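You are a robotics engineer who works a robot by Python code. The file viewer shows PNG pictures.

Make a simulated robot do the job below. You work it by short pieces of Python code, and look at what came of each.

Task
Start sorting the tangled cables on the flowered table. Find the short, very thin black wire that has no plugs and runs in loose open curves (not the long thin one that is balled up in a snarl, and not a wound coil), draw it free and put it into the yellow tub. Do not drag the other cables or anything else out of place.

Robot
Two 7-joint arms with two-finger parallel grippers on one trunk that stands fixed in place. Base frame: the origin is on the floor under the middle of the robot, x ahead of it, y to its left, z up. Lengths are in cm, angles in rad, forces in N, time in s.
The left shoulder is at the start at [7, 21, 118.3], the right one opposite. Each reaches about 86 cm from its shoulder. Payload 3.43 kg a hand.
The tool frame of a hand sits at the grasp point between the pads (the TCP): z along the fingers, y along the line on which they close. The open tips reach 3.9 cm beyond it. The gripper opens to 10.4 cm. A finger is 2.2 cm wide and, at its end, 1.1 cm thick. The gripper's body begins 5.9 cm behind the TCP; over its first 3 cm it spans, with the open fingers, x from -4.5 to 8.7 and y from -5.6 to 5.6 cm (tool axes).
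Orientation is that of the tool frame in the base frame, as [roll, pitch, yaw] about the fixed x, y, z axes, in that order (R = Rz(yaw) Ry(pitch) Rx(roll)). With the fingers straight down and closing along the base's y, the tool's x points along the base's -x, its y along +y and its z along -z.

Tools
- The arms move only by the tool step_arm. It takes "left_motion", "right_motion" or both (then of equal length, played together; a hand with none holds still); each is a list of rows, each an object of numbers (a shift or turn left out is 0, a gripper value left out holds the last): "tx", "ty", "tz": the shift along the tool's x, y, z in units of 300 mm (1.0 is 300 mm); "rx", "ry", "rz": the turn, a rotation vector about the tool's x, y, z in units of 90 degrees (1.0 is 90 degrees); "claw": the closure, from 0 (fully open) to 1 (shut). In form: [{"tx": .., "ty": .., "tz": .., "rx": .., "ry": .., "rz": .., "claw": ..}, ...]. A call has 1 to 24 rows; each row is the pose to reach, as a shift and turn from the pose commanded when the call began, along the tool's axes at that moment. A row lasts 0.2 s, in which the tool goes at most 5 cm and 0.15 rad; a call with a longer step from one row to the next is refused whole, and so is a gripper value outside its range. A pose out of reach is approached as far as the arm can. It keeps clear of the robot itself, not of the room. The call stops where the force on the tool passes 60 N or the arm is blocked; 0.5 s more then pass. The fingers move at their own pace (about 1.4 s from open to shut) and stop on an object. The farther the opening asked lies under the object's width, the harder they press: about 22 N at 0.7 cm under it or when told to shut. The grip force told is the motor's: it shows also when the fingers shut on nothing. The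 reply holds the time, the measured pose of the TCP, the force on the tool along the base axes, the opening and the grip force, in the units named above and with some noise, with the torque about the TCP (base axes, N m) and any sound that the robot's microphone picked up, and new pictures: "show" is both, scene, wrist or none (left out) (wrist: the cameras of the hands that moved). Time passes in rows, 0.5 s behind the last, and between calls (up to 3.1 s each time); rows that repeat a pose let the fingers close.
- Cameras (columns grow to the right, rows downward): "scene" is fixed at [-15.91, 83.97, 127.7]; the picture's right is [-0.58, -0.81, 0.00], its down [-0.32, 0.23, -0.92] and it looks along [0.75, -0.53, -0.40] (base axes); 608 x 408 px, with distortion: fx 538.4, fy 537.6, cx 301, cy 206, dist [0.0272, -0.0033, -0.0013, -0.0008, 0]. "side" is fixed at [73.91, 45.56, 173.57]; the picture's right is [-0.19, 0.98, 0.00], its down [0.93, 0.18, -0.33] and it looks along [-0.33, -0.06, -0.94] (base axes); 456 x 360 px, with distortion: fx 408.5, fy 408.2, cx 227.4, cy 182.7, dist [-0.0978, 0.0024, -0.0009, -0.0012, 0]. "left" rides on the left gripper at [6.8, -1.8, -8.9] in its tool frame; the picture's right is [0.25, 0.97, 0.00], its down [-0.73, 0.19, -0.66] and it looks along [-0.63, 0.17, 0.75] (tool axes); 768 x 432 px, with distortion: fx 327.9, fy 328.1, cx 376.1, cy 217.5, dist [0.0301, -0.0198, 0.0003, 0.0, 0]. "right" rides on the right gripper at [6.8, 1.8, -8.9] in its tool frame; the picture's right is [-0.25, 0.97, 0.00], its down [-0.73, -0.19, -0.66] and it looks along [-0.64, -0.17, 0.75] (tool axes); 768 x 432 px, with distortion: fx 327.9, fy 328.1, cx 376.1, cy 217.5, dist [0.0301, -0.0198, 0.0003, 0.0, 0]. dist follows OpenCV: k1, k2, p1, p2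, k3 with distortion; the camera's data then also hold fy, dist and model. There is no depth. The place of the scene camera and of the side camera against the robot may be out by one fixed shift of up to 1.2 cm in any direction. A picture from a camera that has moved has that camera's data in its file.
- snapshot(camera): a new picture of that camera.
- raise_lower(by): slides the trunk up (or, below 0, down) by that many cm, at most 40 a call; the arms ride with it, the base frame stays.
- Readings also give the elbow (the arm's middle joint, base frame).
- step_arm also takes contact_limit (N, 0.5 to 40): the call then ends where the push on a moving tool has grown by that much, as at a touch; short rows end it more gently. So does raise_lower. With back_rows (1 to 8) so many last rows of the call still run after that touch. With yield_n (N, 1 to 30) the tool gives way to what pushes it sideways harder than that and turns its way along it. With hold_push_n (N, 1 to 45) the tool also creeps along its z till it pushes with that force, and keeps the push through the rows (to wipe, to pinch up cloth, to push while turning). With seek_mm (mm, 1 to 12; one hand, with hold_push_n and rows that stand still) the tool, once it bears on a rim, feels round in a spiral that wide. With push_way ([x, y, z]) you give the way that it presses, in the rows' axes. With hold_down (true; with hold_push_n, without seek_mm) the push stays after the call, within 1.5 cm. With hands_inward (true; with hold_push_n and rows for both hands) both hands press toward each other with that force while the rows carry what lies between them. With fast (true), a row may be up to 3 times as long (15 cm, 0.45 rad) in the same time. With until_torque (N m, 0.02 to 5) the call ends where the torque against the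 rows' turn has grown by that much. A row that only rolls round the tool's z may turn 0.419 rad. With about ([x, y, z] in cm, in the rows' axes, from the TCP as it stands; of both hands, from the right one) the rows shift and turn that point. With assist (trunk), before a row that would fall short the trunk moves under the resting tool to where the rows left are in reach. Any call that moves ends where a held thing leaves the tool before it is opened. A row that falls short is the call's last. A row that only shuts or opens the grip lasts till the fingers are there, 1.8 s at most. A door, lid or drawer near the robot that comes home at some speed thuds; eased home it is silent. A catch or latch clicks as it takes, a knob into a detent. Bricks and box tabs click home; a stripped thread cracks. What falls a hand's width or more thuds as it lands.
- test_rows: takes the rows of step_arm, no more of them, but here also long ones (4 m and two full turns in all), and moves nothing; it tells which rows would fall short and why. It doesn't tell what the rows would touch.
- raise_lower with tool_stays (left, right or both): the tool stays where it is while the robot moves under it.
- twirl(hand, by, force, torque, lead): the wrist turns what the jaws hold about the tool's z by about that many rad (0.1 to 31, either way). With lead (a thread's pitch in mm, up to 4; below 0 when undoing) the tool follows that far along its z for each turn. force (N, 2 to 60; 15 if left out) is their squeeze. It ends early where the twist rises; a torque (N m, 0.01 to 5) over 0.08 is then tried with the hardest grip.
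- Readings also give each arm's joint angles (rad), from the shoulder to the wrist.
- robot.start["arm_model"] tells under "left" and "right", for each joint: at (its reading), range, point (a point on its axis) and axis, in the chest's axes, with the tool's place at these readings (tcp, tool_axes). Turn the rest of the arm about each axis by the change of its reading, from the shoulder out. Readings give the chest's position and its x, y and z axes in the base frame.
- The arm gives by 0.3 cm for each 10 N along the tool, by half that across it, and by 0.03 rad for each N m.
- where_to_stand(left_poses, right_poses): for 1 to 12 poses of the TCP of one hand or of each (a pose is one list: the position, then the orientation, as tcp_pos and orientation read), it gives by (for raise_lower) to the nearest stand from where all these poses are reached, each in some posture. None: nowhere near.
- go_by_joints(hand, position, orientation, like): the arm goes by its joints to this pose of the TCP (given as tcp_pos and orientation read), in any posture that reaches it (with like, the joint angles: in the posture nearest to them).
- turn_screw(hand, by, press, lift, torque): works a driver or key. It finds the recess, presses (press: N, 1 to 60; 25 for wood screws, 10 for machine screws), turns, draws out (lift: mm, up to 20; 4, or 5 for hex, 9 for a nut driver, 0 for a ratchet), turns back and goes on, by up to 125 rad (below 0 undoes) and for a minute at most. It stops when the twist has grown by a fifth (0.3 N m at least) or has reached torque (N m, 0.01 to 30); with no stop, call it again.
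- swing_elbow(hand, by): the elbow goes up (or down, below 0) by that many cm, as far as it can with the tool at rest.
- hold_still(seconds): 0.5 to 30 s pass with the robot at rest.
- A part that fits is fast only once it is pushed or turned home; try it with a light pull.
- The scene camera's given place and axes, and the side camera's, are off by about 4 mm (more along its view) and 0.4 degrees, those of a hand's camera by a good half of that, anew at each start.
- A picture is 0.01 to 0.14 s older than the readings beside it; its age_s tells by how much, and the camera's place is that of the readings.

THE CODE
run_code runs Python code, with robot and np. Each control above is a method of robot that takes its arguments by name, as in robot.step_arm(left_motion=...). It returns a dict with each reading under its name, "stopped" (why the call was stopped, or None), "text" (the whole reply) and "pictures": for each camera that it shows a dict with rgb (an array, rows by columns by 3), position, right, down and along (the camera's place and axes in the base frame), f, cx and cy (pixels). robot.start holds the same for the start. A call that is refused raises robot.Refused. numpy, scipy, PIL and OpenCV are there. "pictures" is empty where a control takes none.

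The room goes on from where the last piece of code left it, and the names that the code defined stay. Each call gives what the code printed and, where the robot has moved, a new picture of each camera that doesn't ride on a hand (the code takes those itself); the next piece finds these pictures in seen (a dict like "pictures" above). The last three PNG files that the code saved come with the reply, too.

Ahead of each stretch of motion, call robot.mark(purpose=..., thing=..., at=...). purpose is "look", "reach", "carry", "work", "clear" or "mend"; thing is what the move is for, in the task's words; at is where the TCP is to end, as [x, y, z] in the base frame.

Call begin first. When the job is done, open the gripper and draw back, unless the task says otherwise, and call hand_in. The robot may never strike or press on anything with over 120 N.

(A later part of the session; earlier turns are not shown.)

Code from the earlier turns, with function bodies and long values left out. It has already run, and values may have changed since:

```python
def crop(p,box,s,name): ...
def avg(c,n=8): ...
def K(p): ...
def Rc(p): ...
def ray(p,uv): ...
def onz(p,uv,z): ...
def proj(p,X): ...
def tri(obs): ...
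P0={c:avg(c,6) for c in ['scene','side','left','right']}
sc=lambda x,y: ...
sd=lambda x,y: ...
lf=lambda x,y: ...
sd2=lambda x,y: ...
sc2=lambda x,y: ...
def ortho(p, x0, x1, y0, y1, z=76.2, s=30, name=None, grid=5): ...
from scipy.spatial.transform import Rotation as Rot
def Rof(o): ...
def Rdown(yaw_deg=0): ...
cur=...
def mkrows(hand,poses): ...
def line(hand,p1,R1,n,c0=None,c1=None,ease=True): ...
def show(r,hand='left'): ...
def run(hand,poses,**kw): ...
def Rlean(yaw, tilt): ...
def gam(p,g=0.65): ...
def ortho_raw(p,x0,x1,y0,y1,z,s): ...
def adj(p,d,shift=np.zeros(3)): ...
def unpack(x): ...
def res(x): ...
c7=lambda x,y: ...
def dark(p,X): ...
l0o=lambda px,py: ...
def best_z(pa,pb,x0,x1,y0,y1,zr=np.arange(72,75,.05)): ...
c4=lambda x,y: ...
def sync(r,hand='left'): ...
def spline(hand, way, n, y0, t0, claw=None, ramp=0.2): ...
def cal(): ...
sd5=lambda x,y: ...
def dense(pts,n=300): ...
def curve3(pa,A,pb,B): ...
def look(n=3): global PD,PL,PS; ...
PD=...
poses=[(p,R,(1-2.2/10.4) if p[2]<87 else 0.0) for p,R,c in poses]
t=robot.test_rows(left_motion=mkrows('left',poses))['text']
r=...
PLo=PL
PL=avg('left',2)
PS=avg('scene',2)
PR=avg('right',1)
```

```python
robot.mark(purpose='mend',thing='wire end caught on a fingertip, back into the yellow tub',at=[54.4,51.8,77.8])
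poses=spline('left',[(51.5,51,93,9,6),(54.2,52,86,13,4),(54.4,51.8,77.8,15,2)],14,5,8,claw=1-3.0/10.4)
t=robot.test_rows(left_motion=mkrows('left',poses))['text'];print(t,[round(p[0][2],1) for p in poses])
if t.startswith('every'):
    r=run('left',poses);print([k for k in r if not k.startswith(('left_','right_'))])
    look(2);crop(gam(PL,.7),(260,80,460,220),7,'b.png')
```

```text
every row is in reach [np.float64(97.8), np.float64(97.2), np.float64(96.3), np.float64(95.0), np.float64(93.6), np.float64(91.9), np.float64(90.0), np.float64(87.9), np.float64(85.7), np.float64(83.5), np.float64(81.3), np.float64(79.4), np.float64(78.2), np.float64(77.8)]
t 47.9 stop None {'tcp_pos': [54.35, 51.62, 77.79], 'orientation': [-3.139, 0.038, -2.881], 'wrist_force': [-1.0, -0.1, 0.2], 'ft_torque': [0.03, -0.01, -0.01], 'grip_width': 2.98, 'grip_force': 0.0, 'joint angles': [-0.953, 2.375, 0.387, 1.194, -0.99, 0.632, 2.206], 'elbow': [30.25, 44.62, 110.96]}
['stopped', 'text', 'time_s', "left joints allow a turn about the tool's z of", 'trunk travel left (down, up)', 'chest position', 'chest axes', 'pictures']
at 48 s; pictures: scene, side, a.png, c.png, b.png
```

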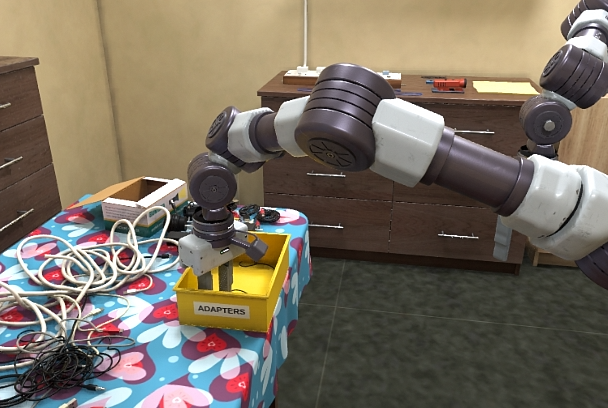

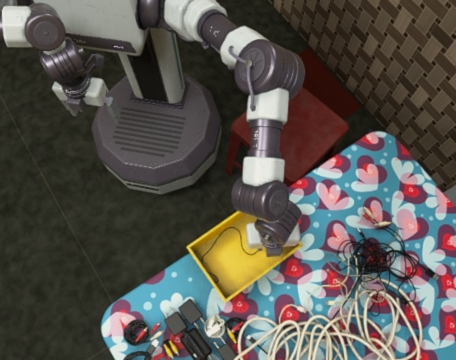

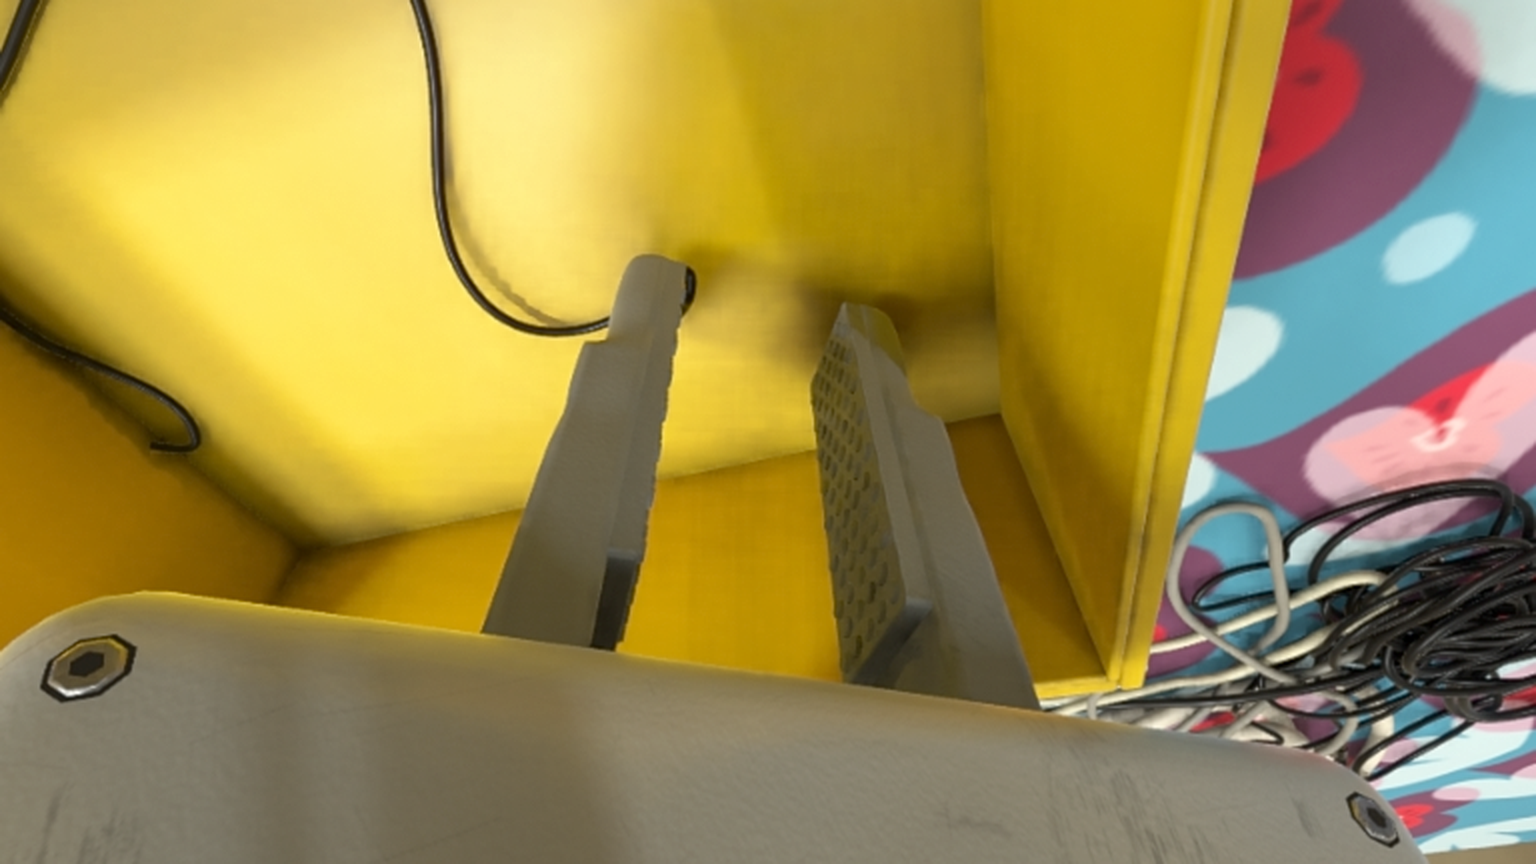

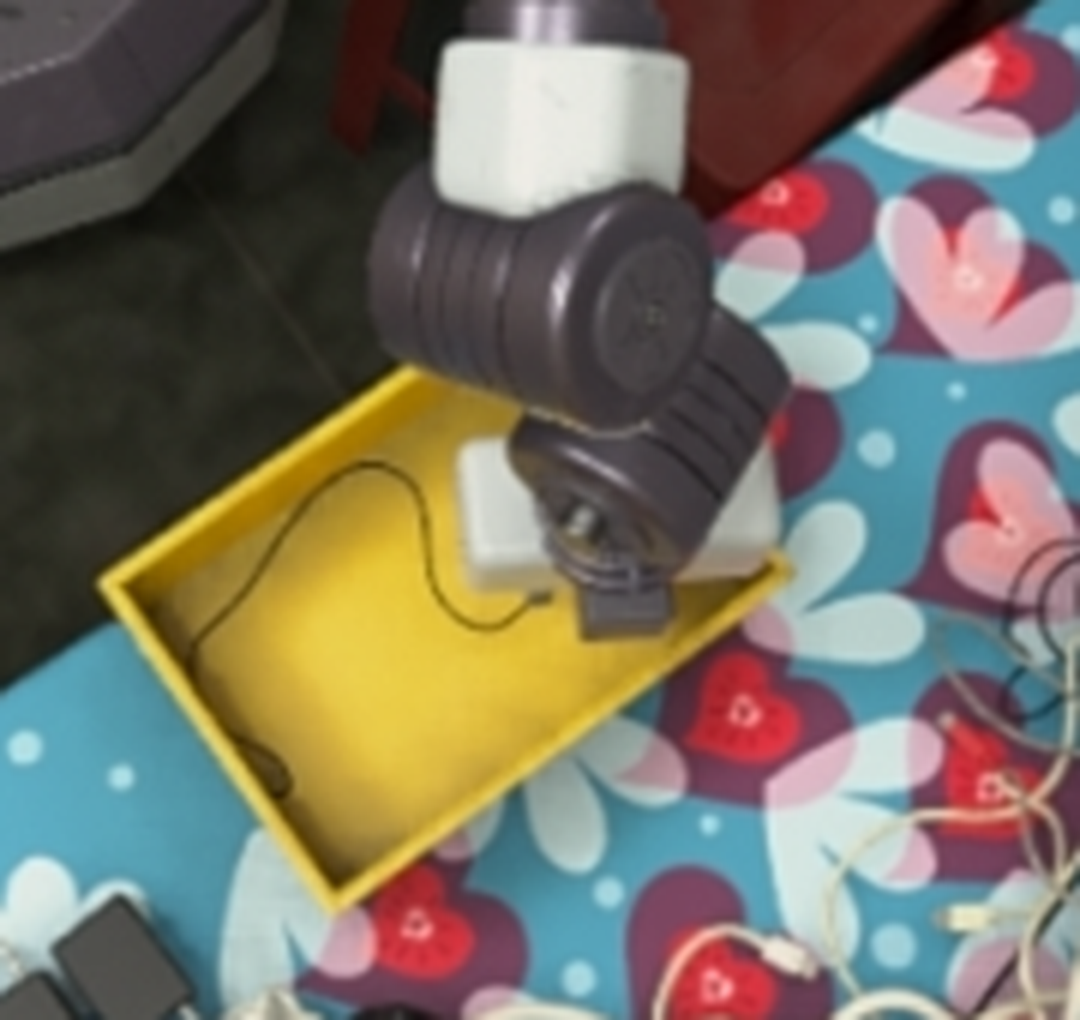

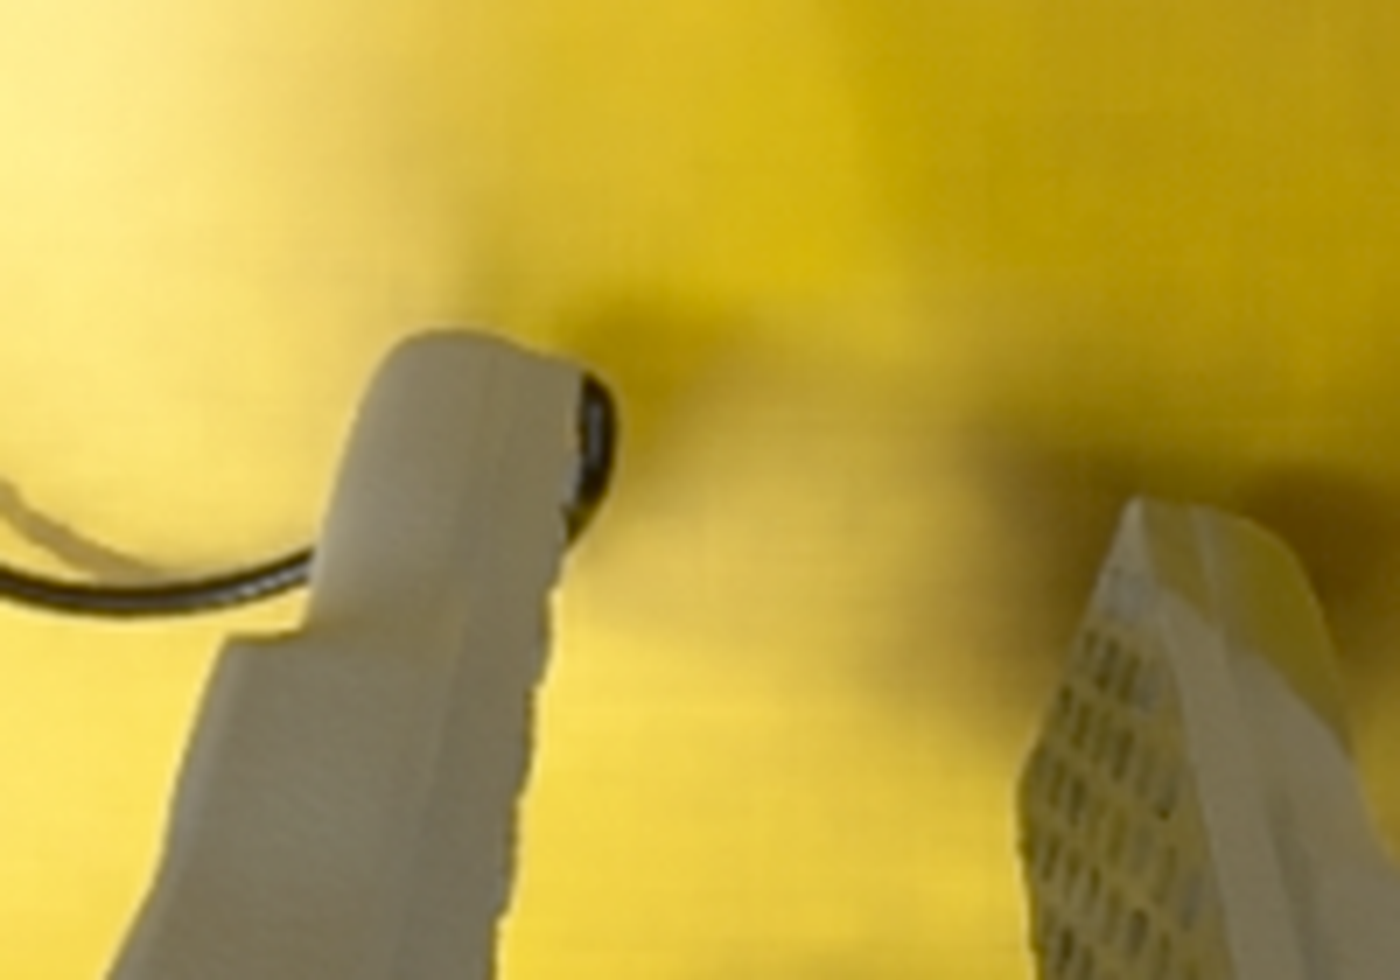

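```python
cs,cd,cl=cal()
pt=np.array(r['left_tcp_pos']);Rt=Rof(r['left_orientation'])
tipz=lambda w:3.9-0.21*(10.4-w)
catch=pt+Rt@[0.85,-1.5,tipz(3)];print('catch',catch.round(2))
C0=np.array([56.6,46.3]);U=np.array([.725,-.689]);Vv=np.array([.689,.725])
uv=lambda p:(round(float((p[:2]-C0)@U),1),round(float((p[:2]-C0)@Vv),1))
for q in [(608,322),(560,332),(510,320),(465,280),(440,200),(435,100),(415,5)]:
    X=onz(cl,lf(*q),74.85);d=X-catch;print(q,X.round(2),round(np.hypot(*d[:2]),2),round(np.degrees(np.arctan2(d[1],d[0]))))
for q in [(1002,413),(300,550)]: X=onz(cl,lf(*q),74.7);print('floor corner',X.round(1),uv(X))
for q in [(1147,686),(1108,682)]: X=onz(cl,lf(*q),81.2);print('rim corner',X.round(1),uv(X))
def Rroll(yaw,roll,tilt=0): return Rlean(yaw,tilt)@Rot.from_euler('x',roll,degrees=True).as_matrix()
print(Rroll(-95,4).round(2))
```

```text
catch [54.   49.97 75.42]
(608, 322) [56.27 49.29 74.85] 2.37 -17
(560, 332) [57.02 48.49 74.85] 3.36 -26
(510, 320) [57.26 47.49 74.85] 4.09 -37
(465, 280) [56.77 46.45 74.85] 4.48 -52
(440, 200) [55.33 45.68 74.85] 4.49 -73
(435, 100) [53.63 45.25 74.85] 4.73 -95
(415, 5) [52.41 44.71 74.85] 5.5 -107
floor corner [54.1 58.4 74.7] (-10.2, 7.0)
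floor corner [68.4 44.3 74.7] (9.9, 6.7)
rim corner [54.1 59.4 81.2] (-10.8, 7.8)
rim corner [54.4 58.7 81.2] (-10.2, 7.5)
[[ 0.09  0.99 -0.07]
 [ 1.   -0.09  0.01]
 [ 0.   -0.07 -1.  ]]
at 48 s; pictures: none, as the robot has not moved
```

```python
off=np.array([0.85,-1.5,tipz(3)])
c0=cur['left'][0]+cur['left'][1]@off
n=17;u=(np.arange(n)+.5)/n;v=np.minimum(1,np.minimum(u,1-u)/.17);s=np.cumsum(v)/v.sum()
poses=[]
for k in s:
    R=Rroll(15-115*k,4*k,2*(1-k));poses.append((c0+[0,0,0.3*k]-R@off,R,None))
robot.mark(purpose='mend',thing='pin the wire in the yellow tub to free it from the fingertip',at=[round(float(a),1) for a in poses[-1][0]-[0,0,.7]])
t=robot.test_rows(left_motion=mkrows('left',poses))['text'];print(t)
if t.startswith('every'):
    r=run('left',poses);print([k for k in r if not k.startswith(('left_','right_'))])
    look(2);crop(gam(PL,.7),(280,60,500,220),6,'b.png')
```

```text
every row is in reach
t 51.6 stop None {'tcp_pos': [55.53, 49.0, 77.92], 'orientation': [-3.075, -0.002, 1.398], 'wrist_force': [0.4, -0.8, 0.4], 'ft_torque': [0.02, 0.0, -0.02], 'grip_width': 2.98, 'grip_force': 0.1, 'joint angles': [-0.988, 2.553, 0.208, 1.145, -0.846, 0.834, 0.333], 'elbow': [33.72, 40.04, 112.34]}
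['stopped', 'text', 'time_s', "left joints allow a turn about the tool's z of", 'trunk travel left (down, up)', 'chest position', 'chest axes', 'pictures']
at 52 s; pictures: scene, side, a.png, c.png, b.png
```

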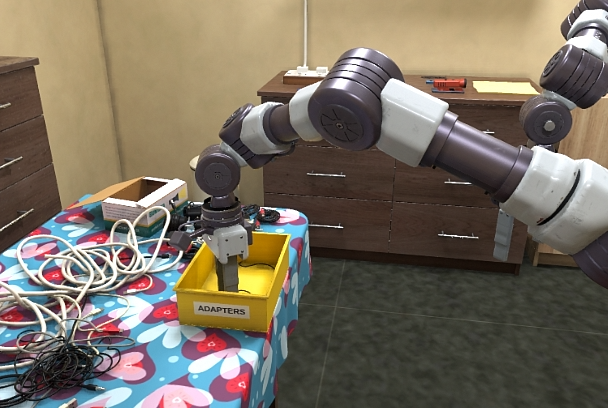

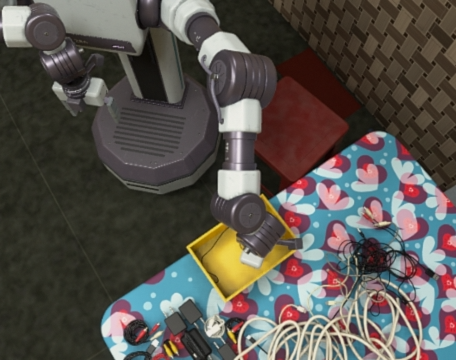

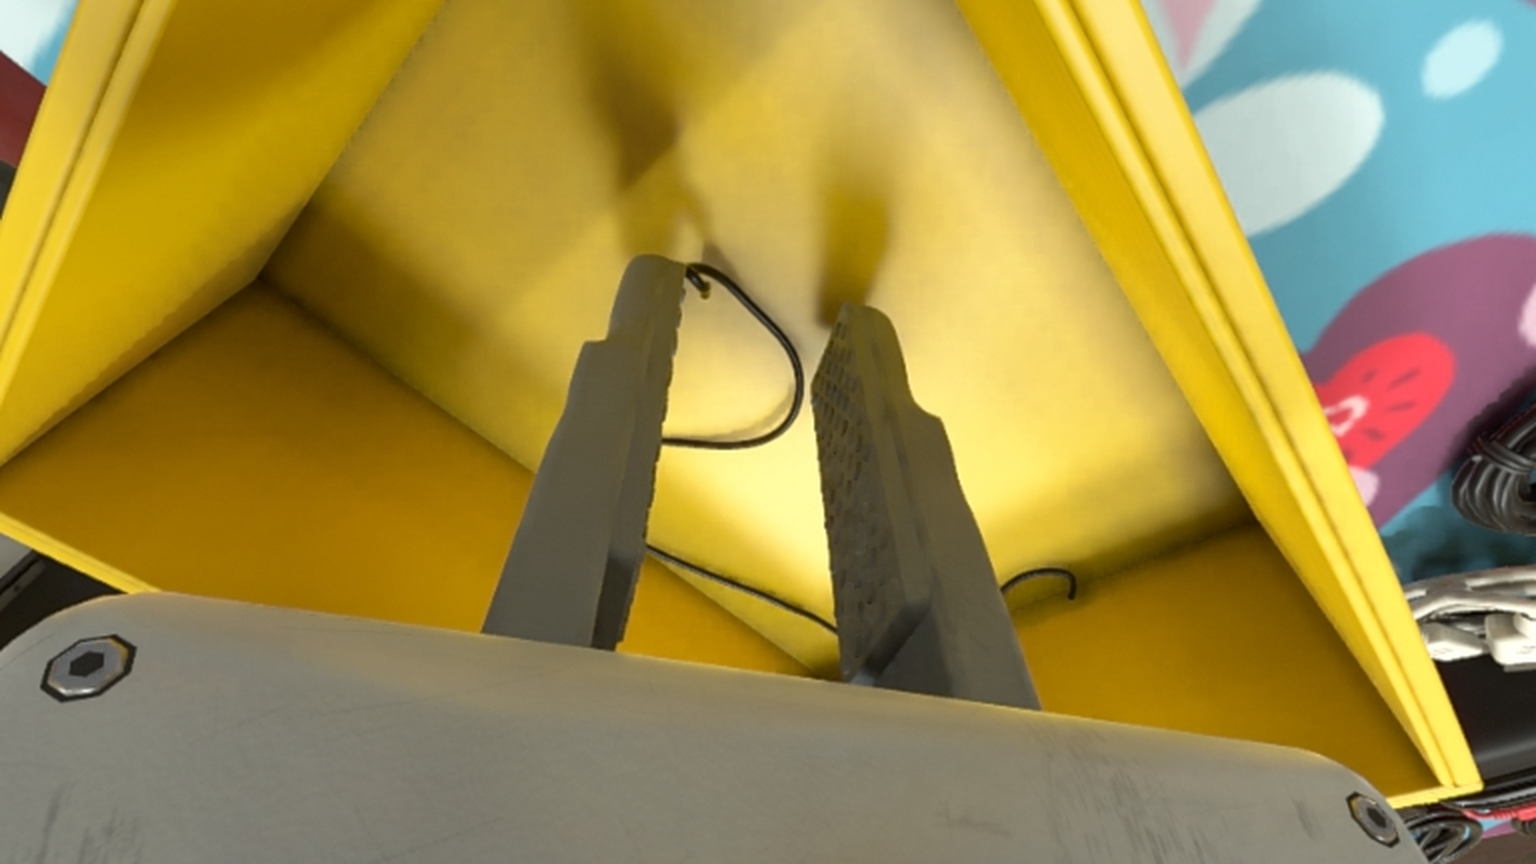

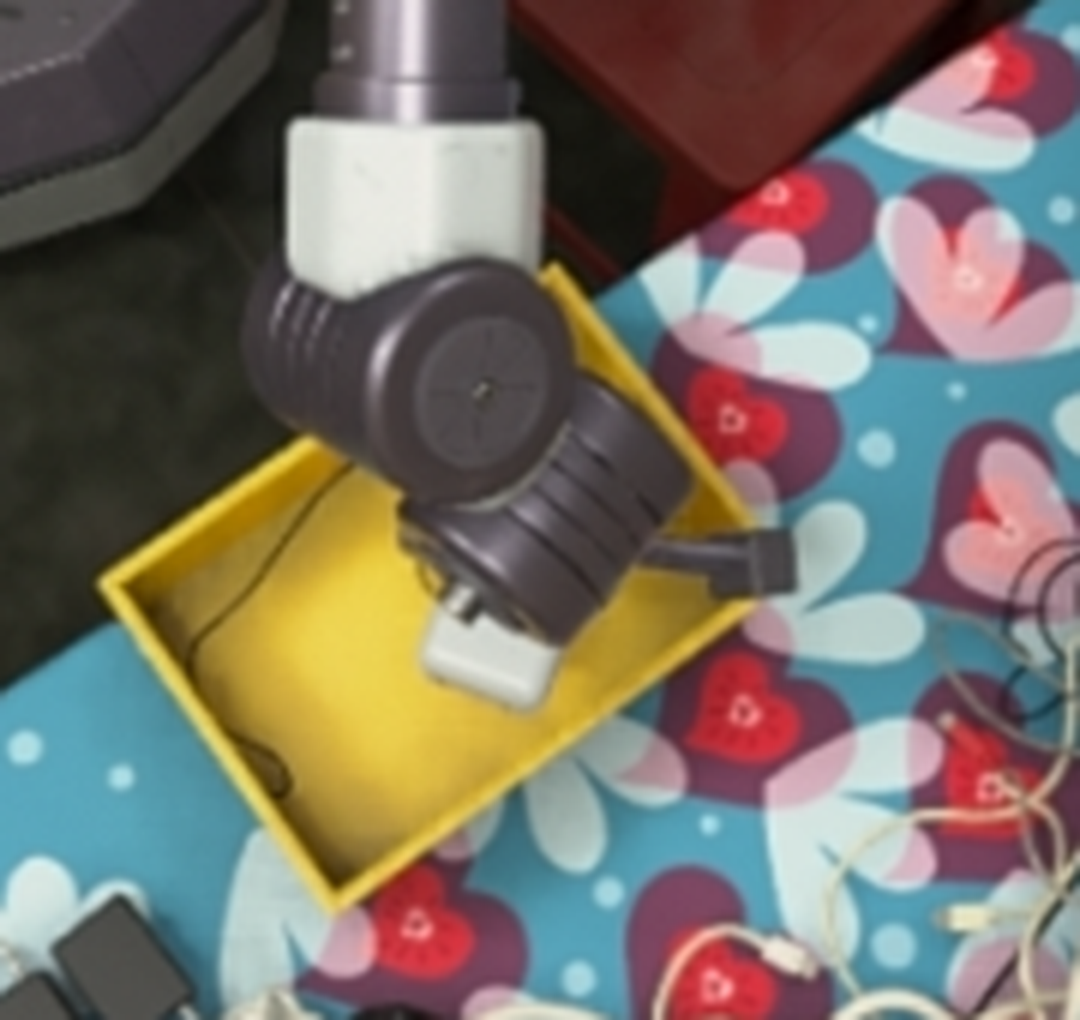

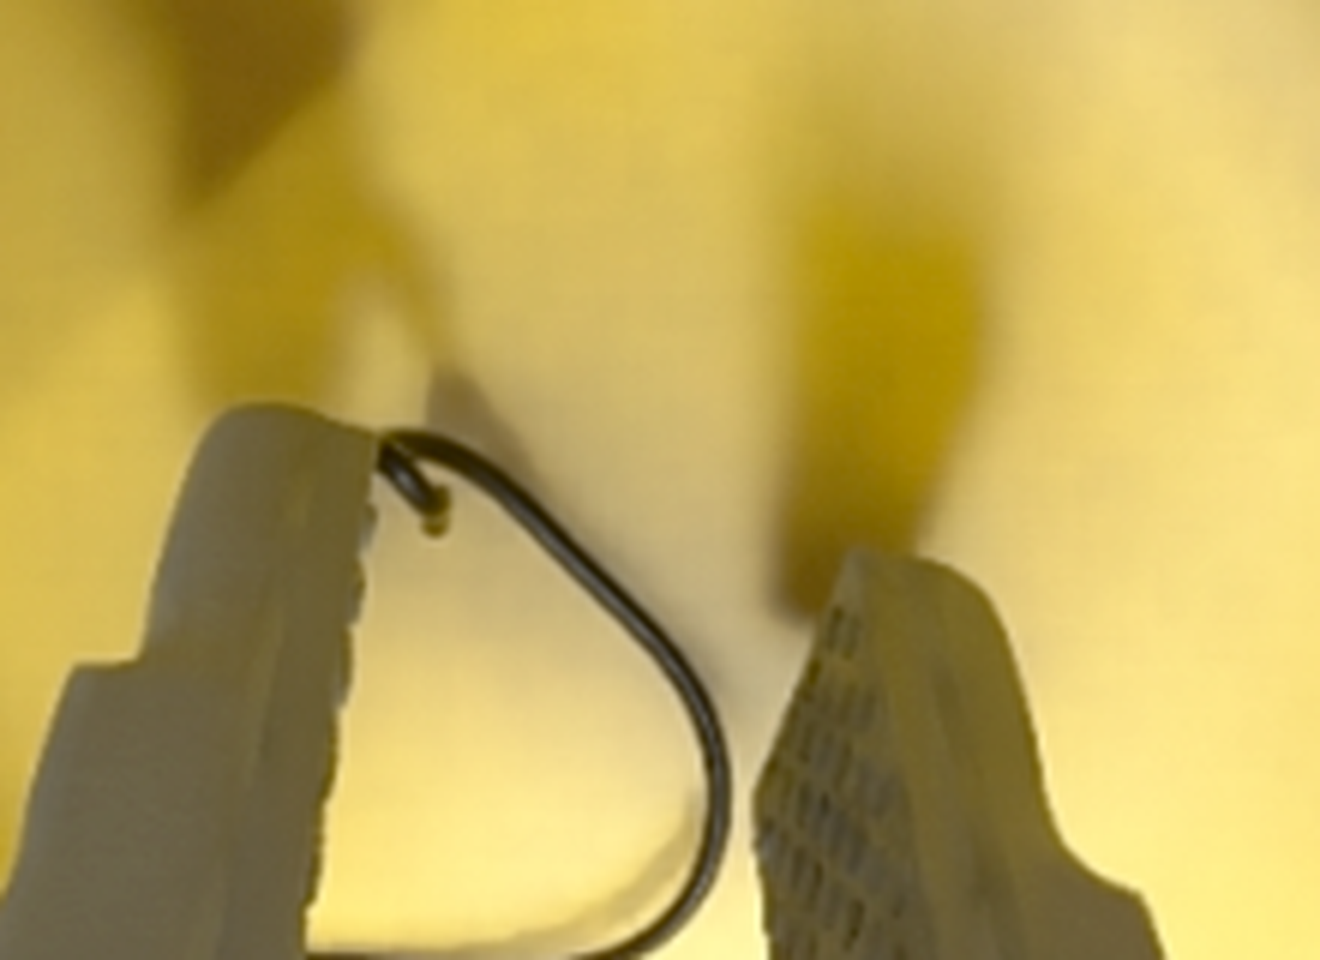

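```python
cs,cd,cl=cal()
pt=np.array(r['left_tcp_pos']);Rt=Rof(r['left_orientation'])
for q,z in [((688,268),75.6),((705,268),75.3),((735,288),75.0),((765,318),74.85),((790,348),74.8),((800,385),74.85),((785,425),74.9),((745,444),75)]:
    print(q,(Rt.T@(onz(cl,lf(*q),z)-pt)).round(2))
for q in [(686,263),(845,302),(811,385)]:
    o,d=ray(cl,lf(*q));o=Rt.T@(o-pt);d=Rt.T@d;print(q,(o+d*(tipz(3)-.1-o[2])/d[2]).round(2))
```

```text
(688, 268) [ 0.87 -1.4   2.42]
(705, 268) [ 0.81 -1.08  2.7 ]
(735, 288) [ 0.4  -0.38  2.95]
(765, 318) [-0.17  0.41  3.05]
(790, 348) [-0.76  1.14  3.05]
(800, 385) [-1.61  1.63  2.96]
(785, 425) [-2.8   1.62  2.91]
(745, 444) [-3.58  0.83  2.86]
(686, 263) [ 1.05 -1.46  2.25]
(845, 302) [1.01 1.68 2.25]
(811, 385) [-1.06  1.66  2.25]
at 52 s; pictures: none, as the robot has not moved
```

```python
c0=cur['left'][0]+cur['left'][1]@off
RP=Rroll(-100,5);w=1.6;off2=np.array([0.85,-w/2,tipz(w)])
pA=c0-RP@off2;print(pA)
poses=line('left',pA+[0,0,.05],RP,3,None,1-w/10.4)+[(pA-[0,0,dz],RP,1-w/10.4) for dz in np.arange(0.1,1.5,0.11)]
robot.mark(purpose='mend',thing='pin the wire in the yellow tub to free it from the fingertip',at=[round(float(a),1) for a in pA-[0,0,.8]])
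r=run('left',poses,contact_limit=2.5);print([k for k in r if not k.startswith(('left_','right_'))]);sync(r)
PL=avg('left',2);crop(gam(PL,.7),(280,80,500,240),6,'b.png')
```

```text
[54.86015    49.14590733 77.70023147]
t 55.0 stop stopped in row 15 (left hand): the force on the tool changed by as much as was asked; the commanded pose now lies on the row's line, as far along as the tool got {'tcp_pos': [54.8, 49.08, 76.89], 'orientation': [-3.061, -0.004, 1.394], 'wrist_force': [0.2, 1.2, 2.1], 'ft_torque': [-0.02, -0.04, 0.0], 'grip_width': 1.6, 'grip_force': 0.2, 'joint angles': [-0.997, 2.543, 0.208, 1.169, -0.84, 0.81, 0.34], 'elbow': [33.74, 40.4, 111.87]}
['stopped', 'text', 'time_s', "left joints allow a turn about the tool's z of", 'trunk travel left (down, up)', 'chest position', 'chest axes', 'stopped in row 15 (left hand)', 'pictures']
at 55 s; pictures: scene, side, b.png
```

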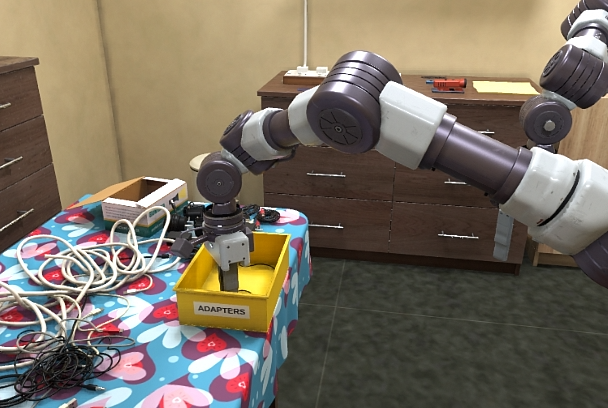

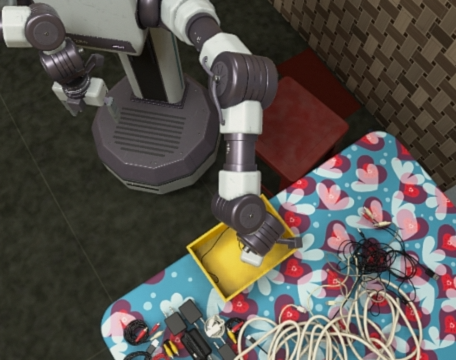

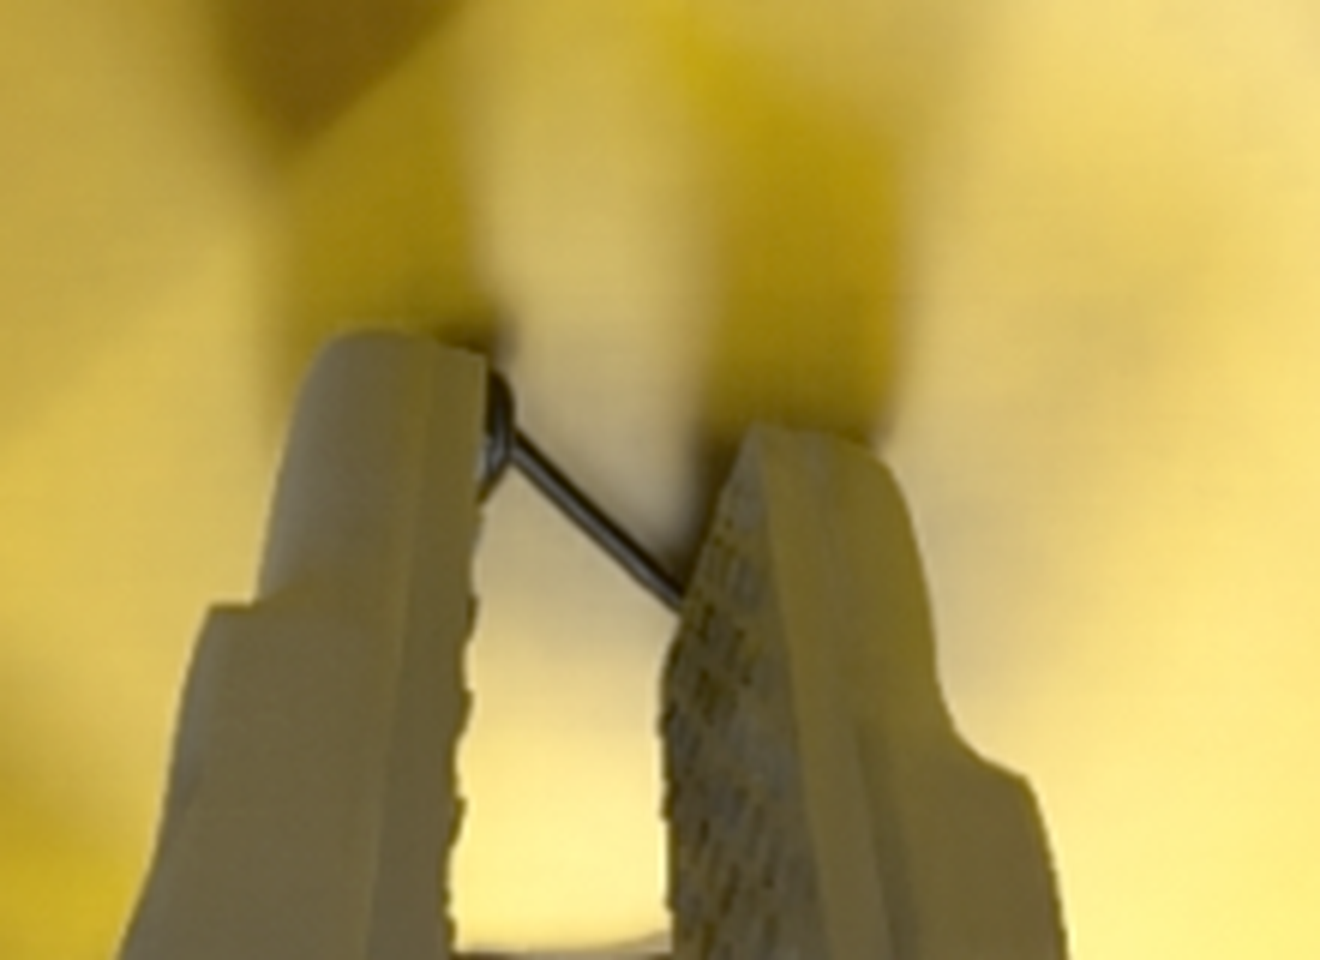

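```python
robot.mark(purpose='mend',thing='pull the fingertip off the pinned wire in the yellow tub',at=[53.4,49.3,77.6])
rows=[dict(ty=-0.2*i/30,tz=-0.08*i/30,claw=1-(1.6+0.4*i)/10.4) for i in range(1,8)]
r=robot.step_arm(left_motion=rows,hold_push_n=4);show(r);print([k for k in r if not k.startswith(('left_','right_'))]);sync(r)
look(2);crop(gam(PL,.7),(260,80,500,240),6,'b.png')
```

```text
t 56.8 stop None {'tcp_pos': [53.69, 49.14, 77.47], 'orientation': [-3.059, 0.0, 1.394], 'wrist_force': [0.7, 0.3, 4.2], 'ft_torque': [-0.05, -0.18, 0.04], 'grip_width': 4.38, 'grip_force': 0.1, 'joint angles': [-0.953, 2.52, 0.199, 1.225, -0.852, 0.791, 0.337], 'elbow': [32.55, 41.16, 112.69]}
['stopped', 'text', 'time_s', "left joints allow a turn about the tool's z of", 'trunk travel left (down, up)', 'chest position', 'chest axes', 'pictures']
at 57 s; pictures: scene, side, a.png, c.png, b.png
```

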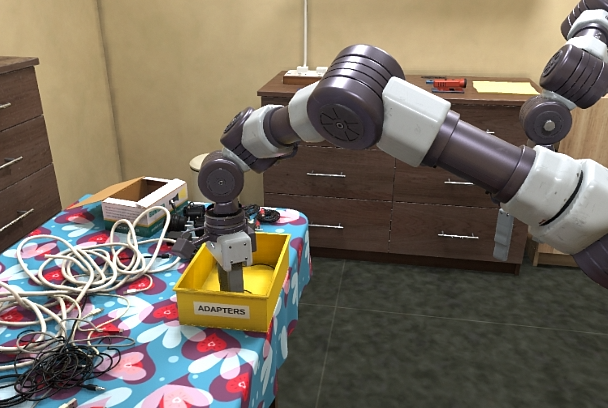

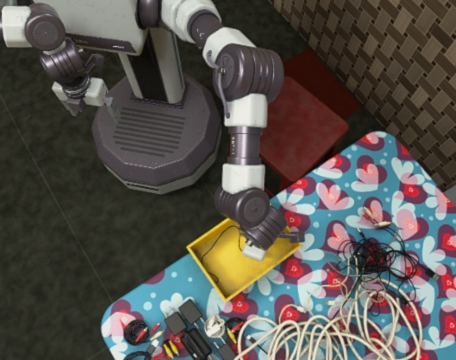

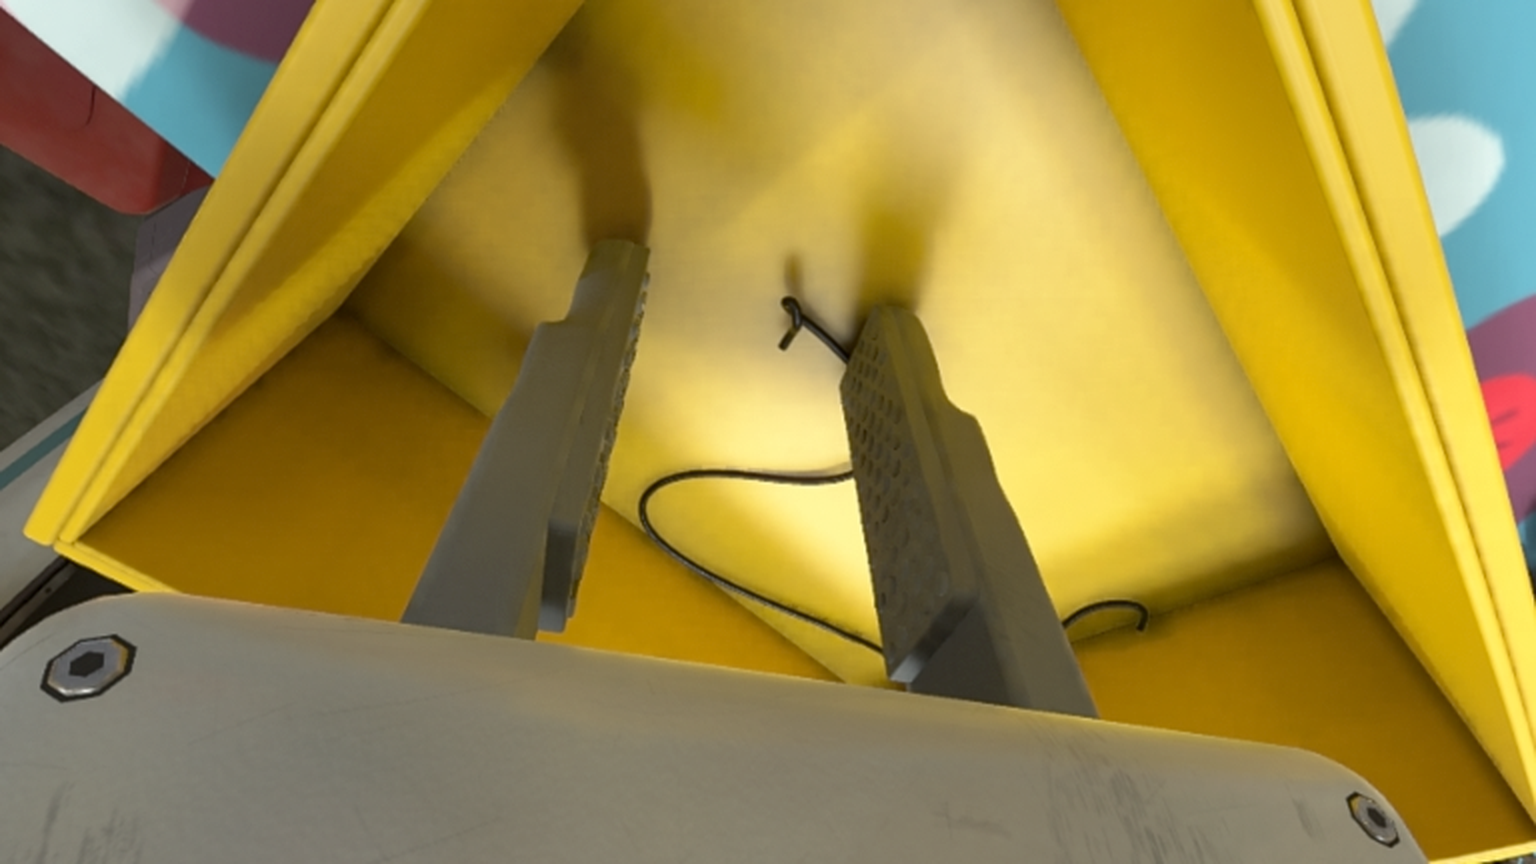

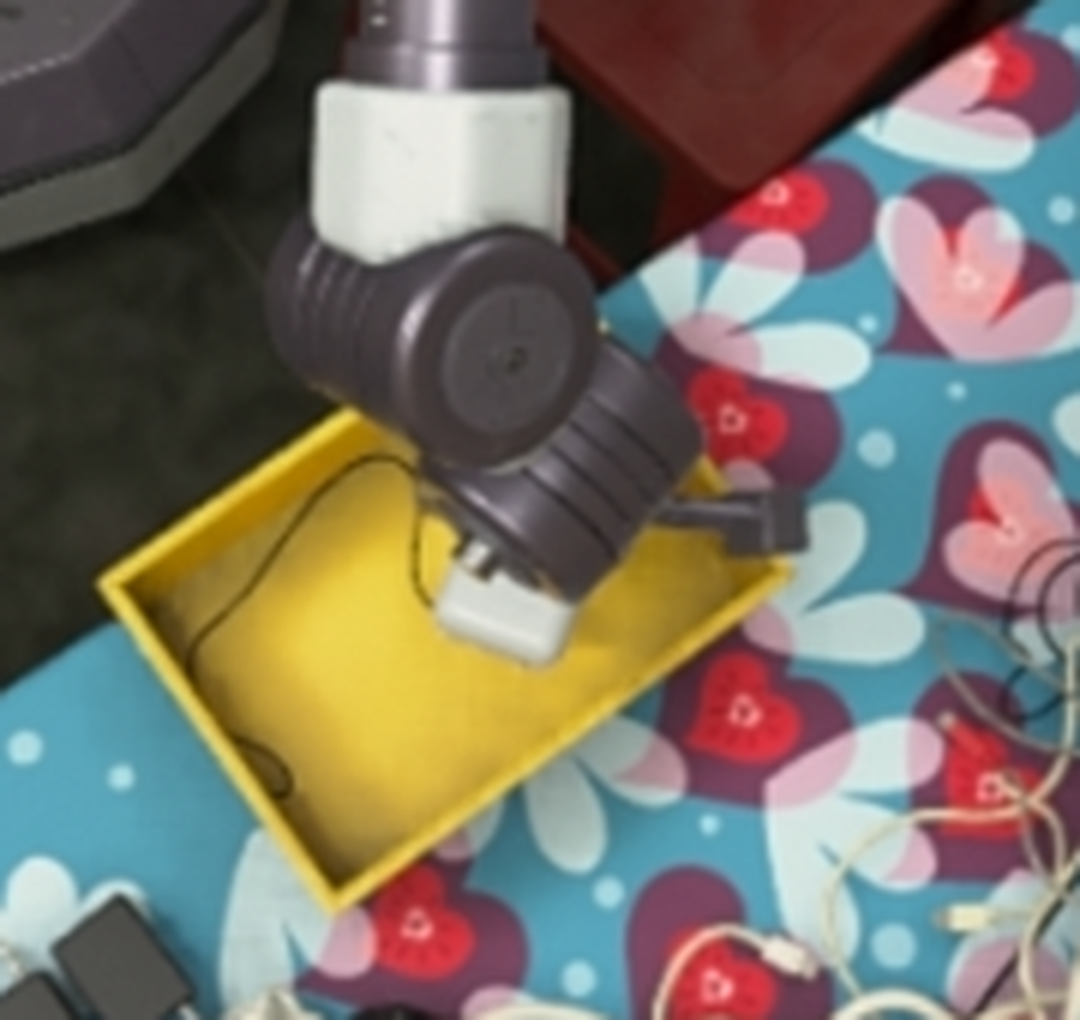

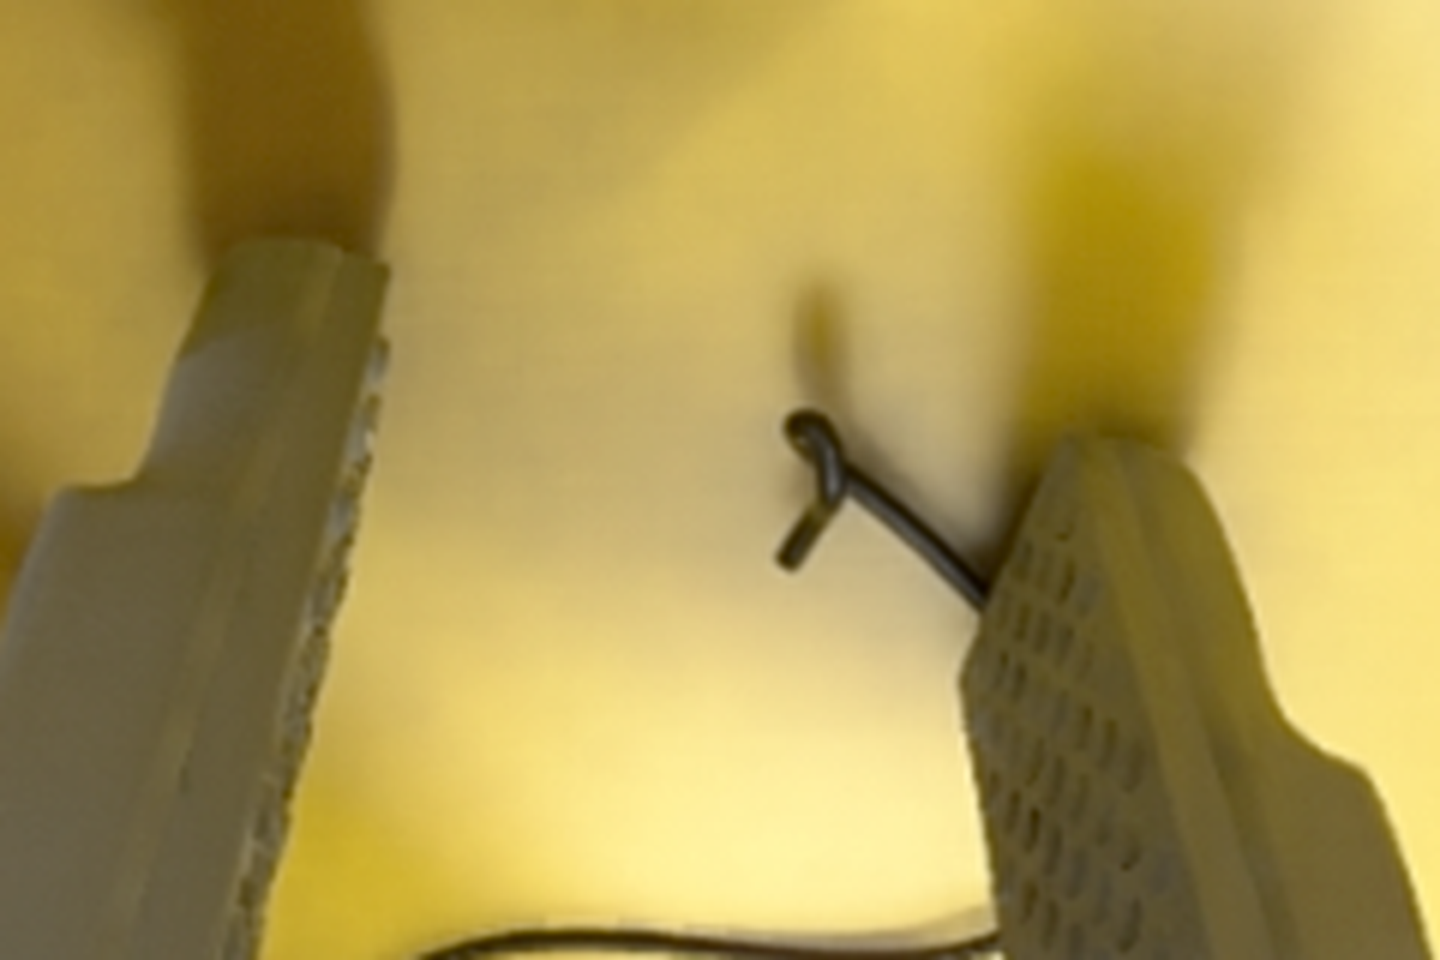

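```python
robot.mark(purpose='clear',thing='short thin black wire in the yellow tub',at=[47,48,96])
r=run('left',line('left',cur['left'][0]+[0,0,5],Rroll(-100,3),5))
look(2)
```

```text
t 58.3 stop None {'tcp_pos': [53.57, 49.35, 82.26], 'orientation': [-3.088, 0.002, 1.396], 'wrist_force': [-0.4, 0.5, -0.4], 'ft_torque': [-0.01, -0.02, 0.0], 'grip_width': 4.38, 'grip_force': 0.1, 'joint angles': [-0.843, 2.534, 0.166, 1.241, -0.894, 0.841, 0.307], 'elbow': [30.97, 40.84, 115.8]}
at 58 s; pictures: scene, side, a.png, b.png, c.png
```

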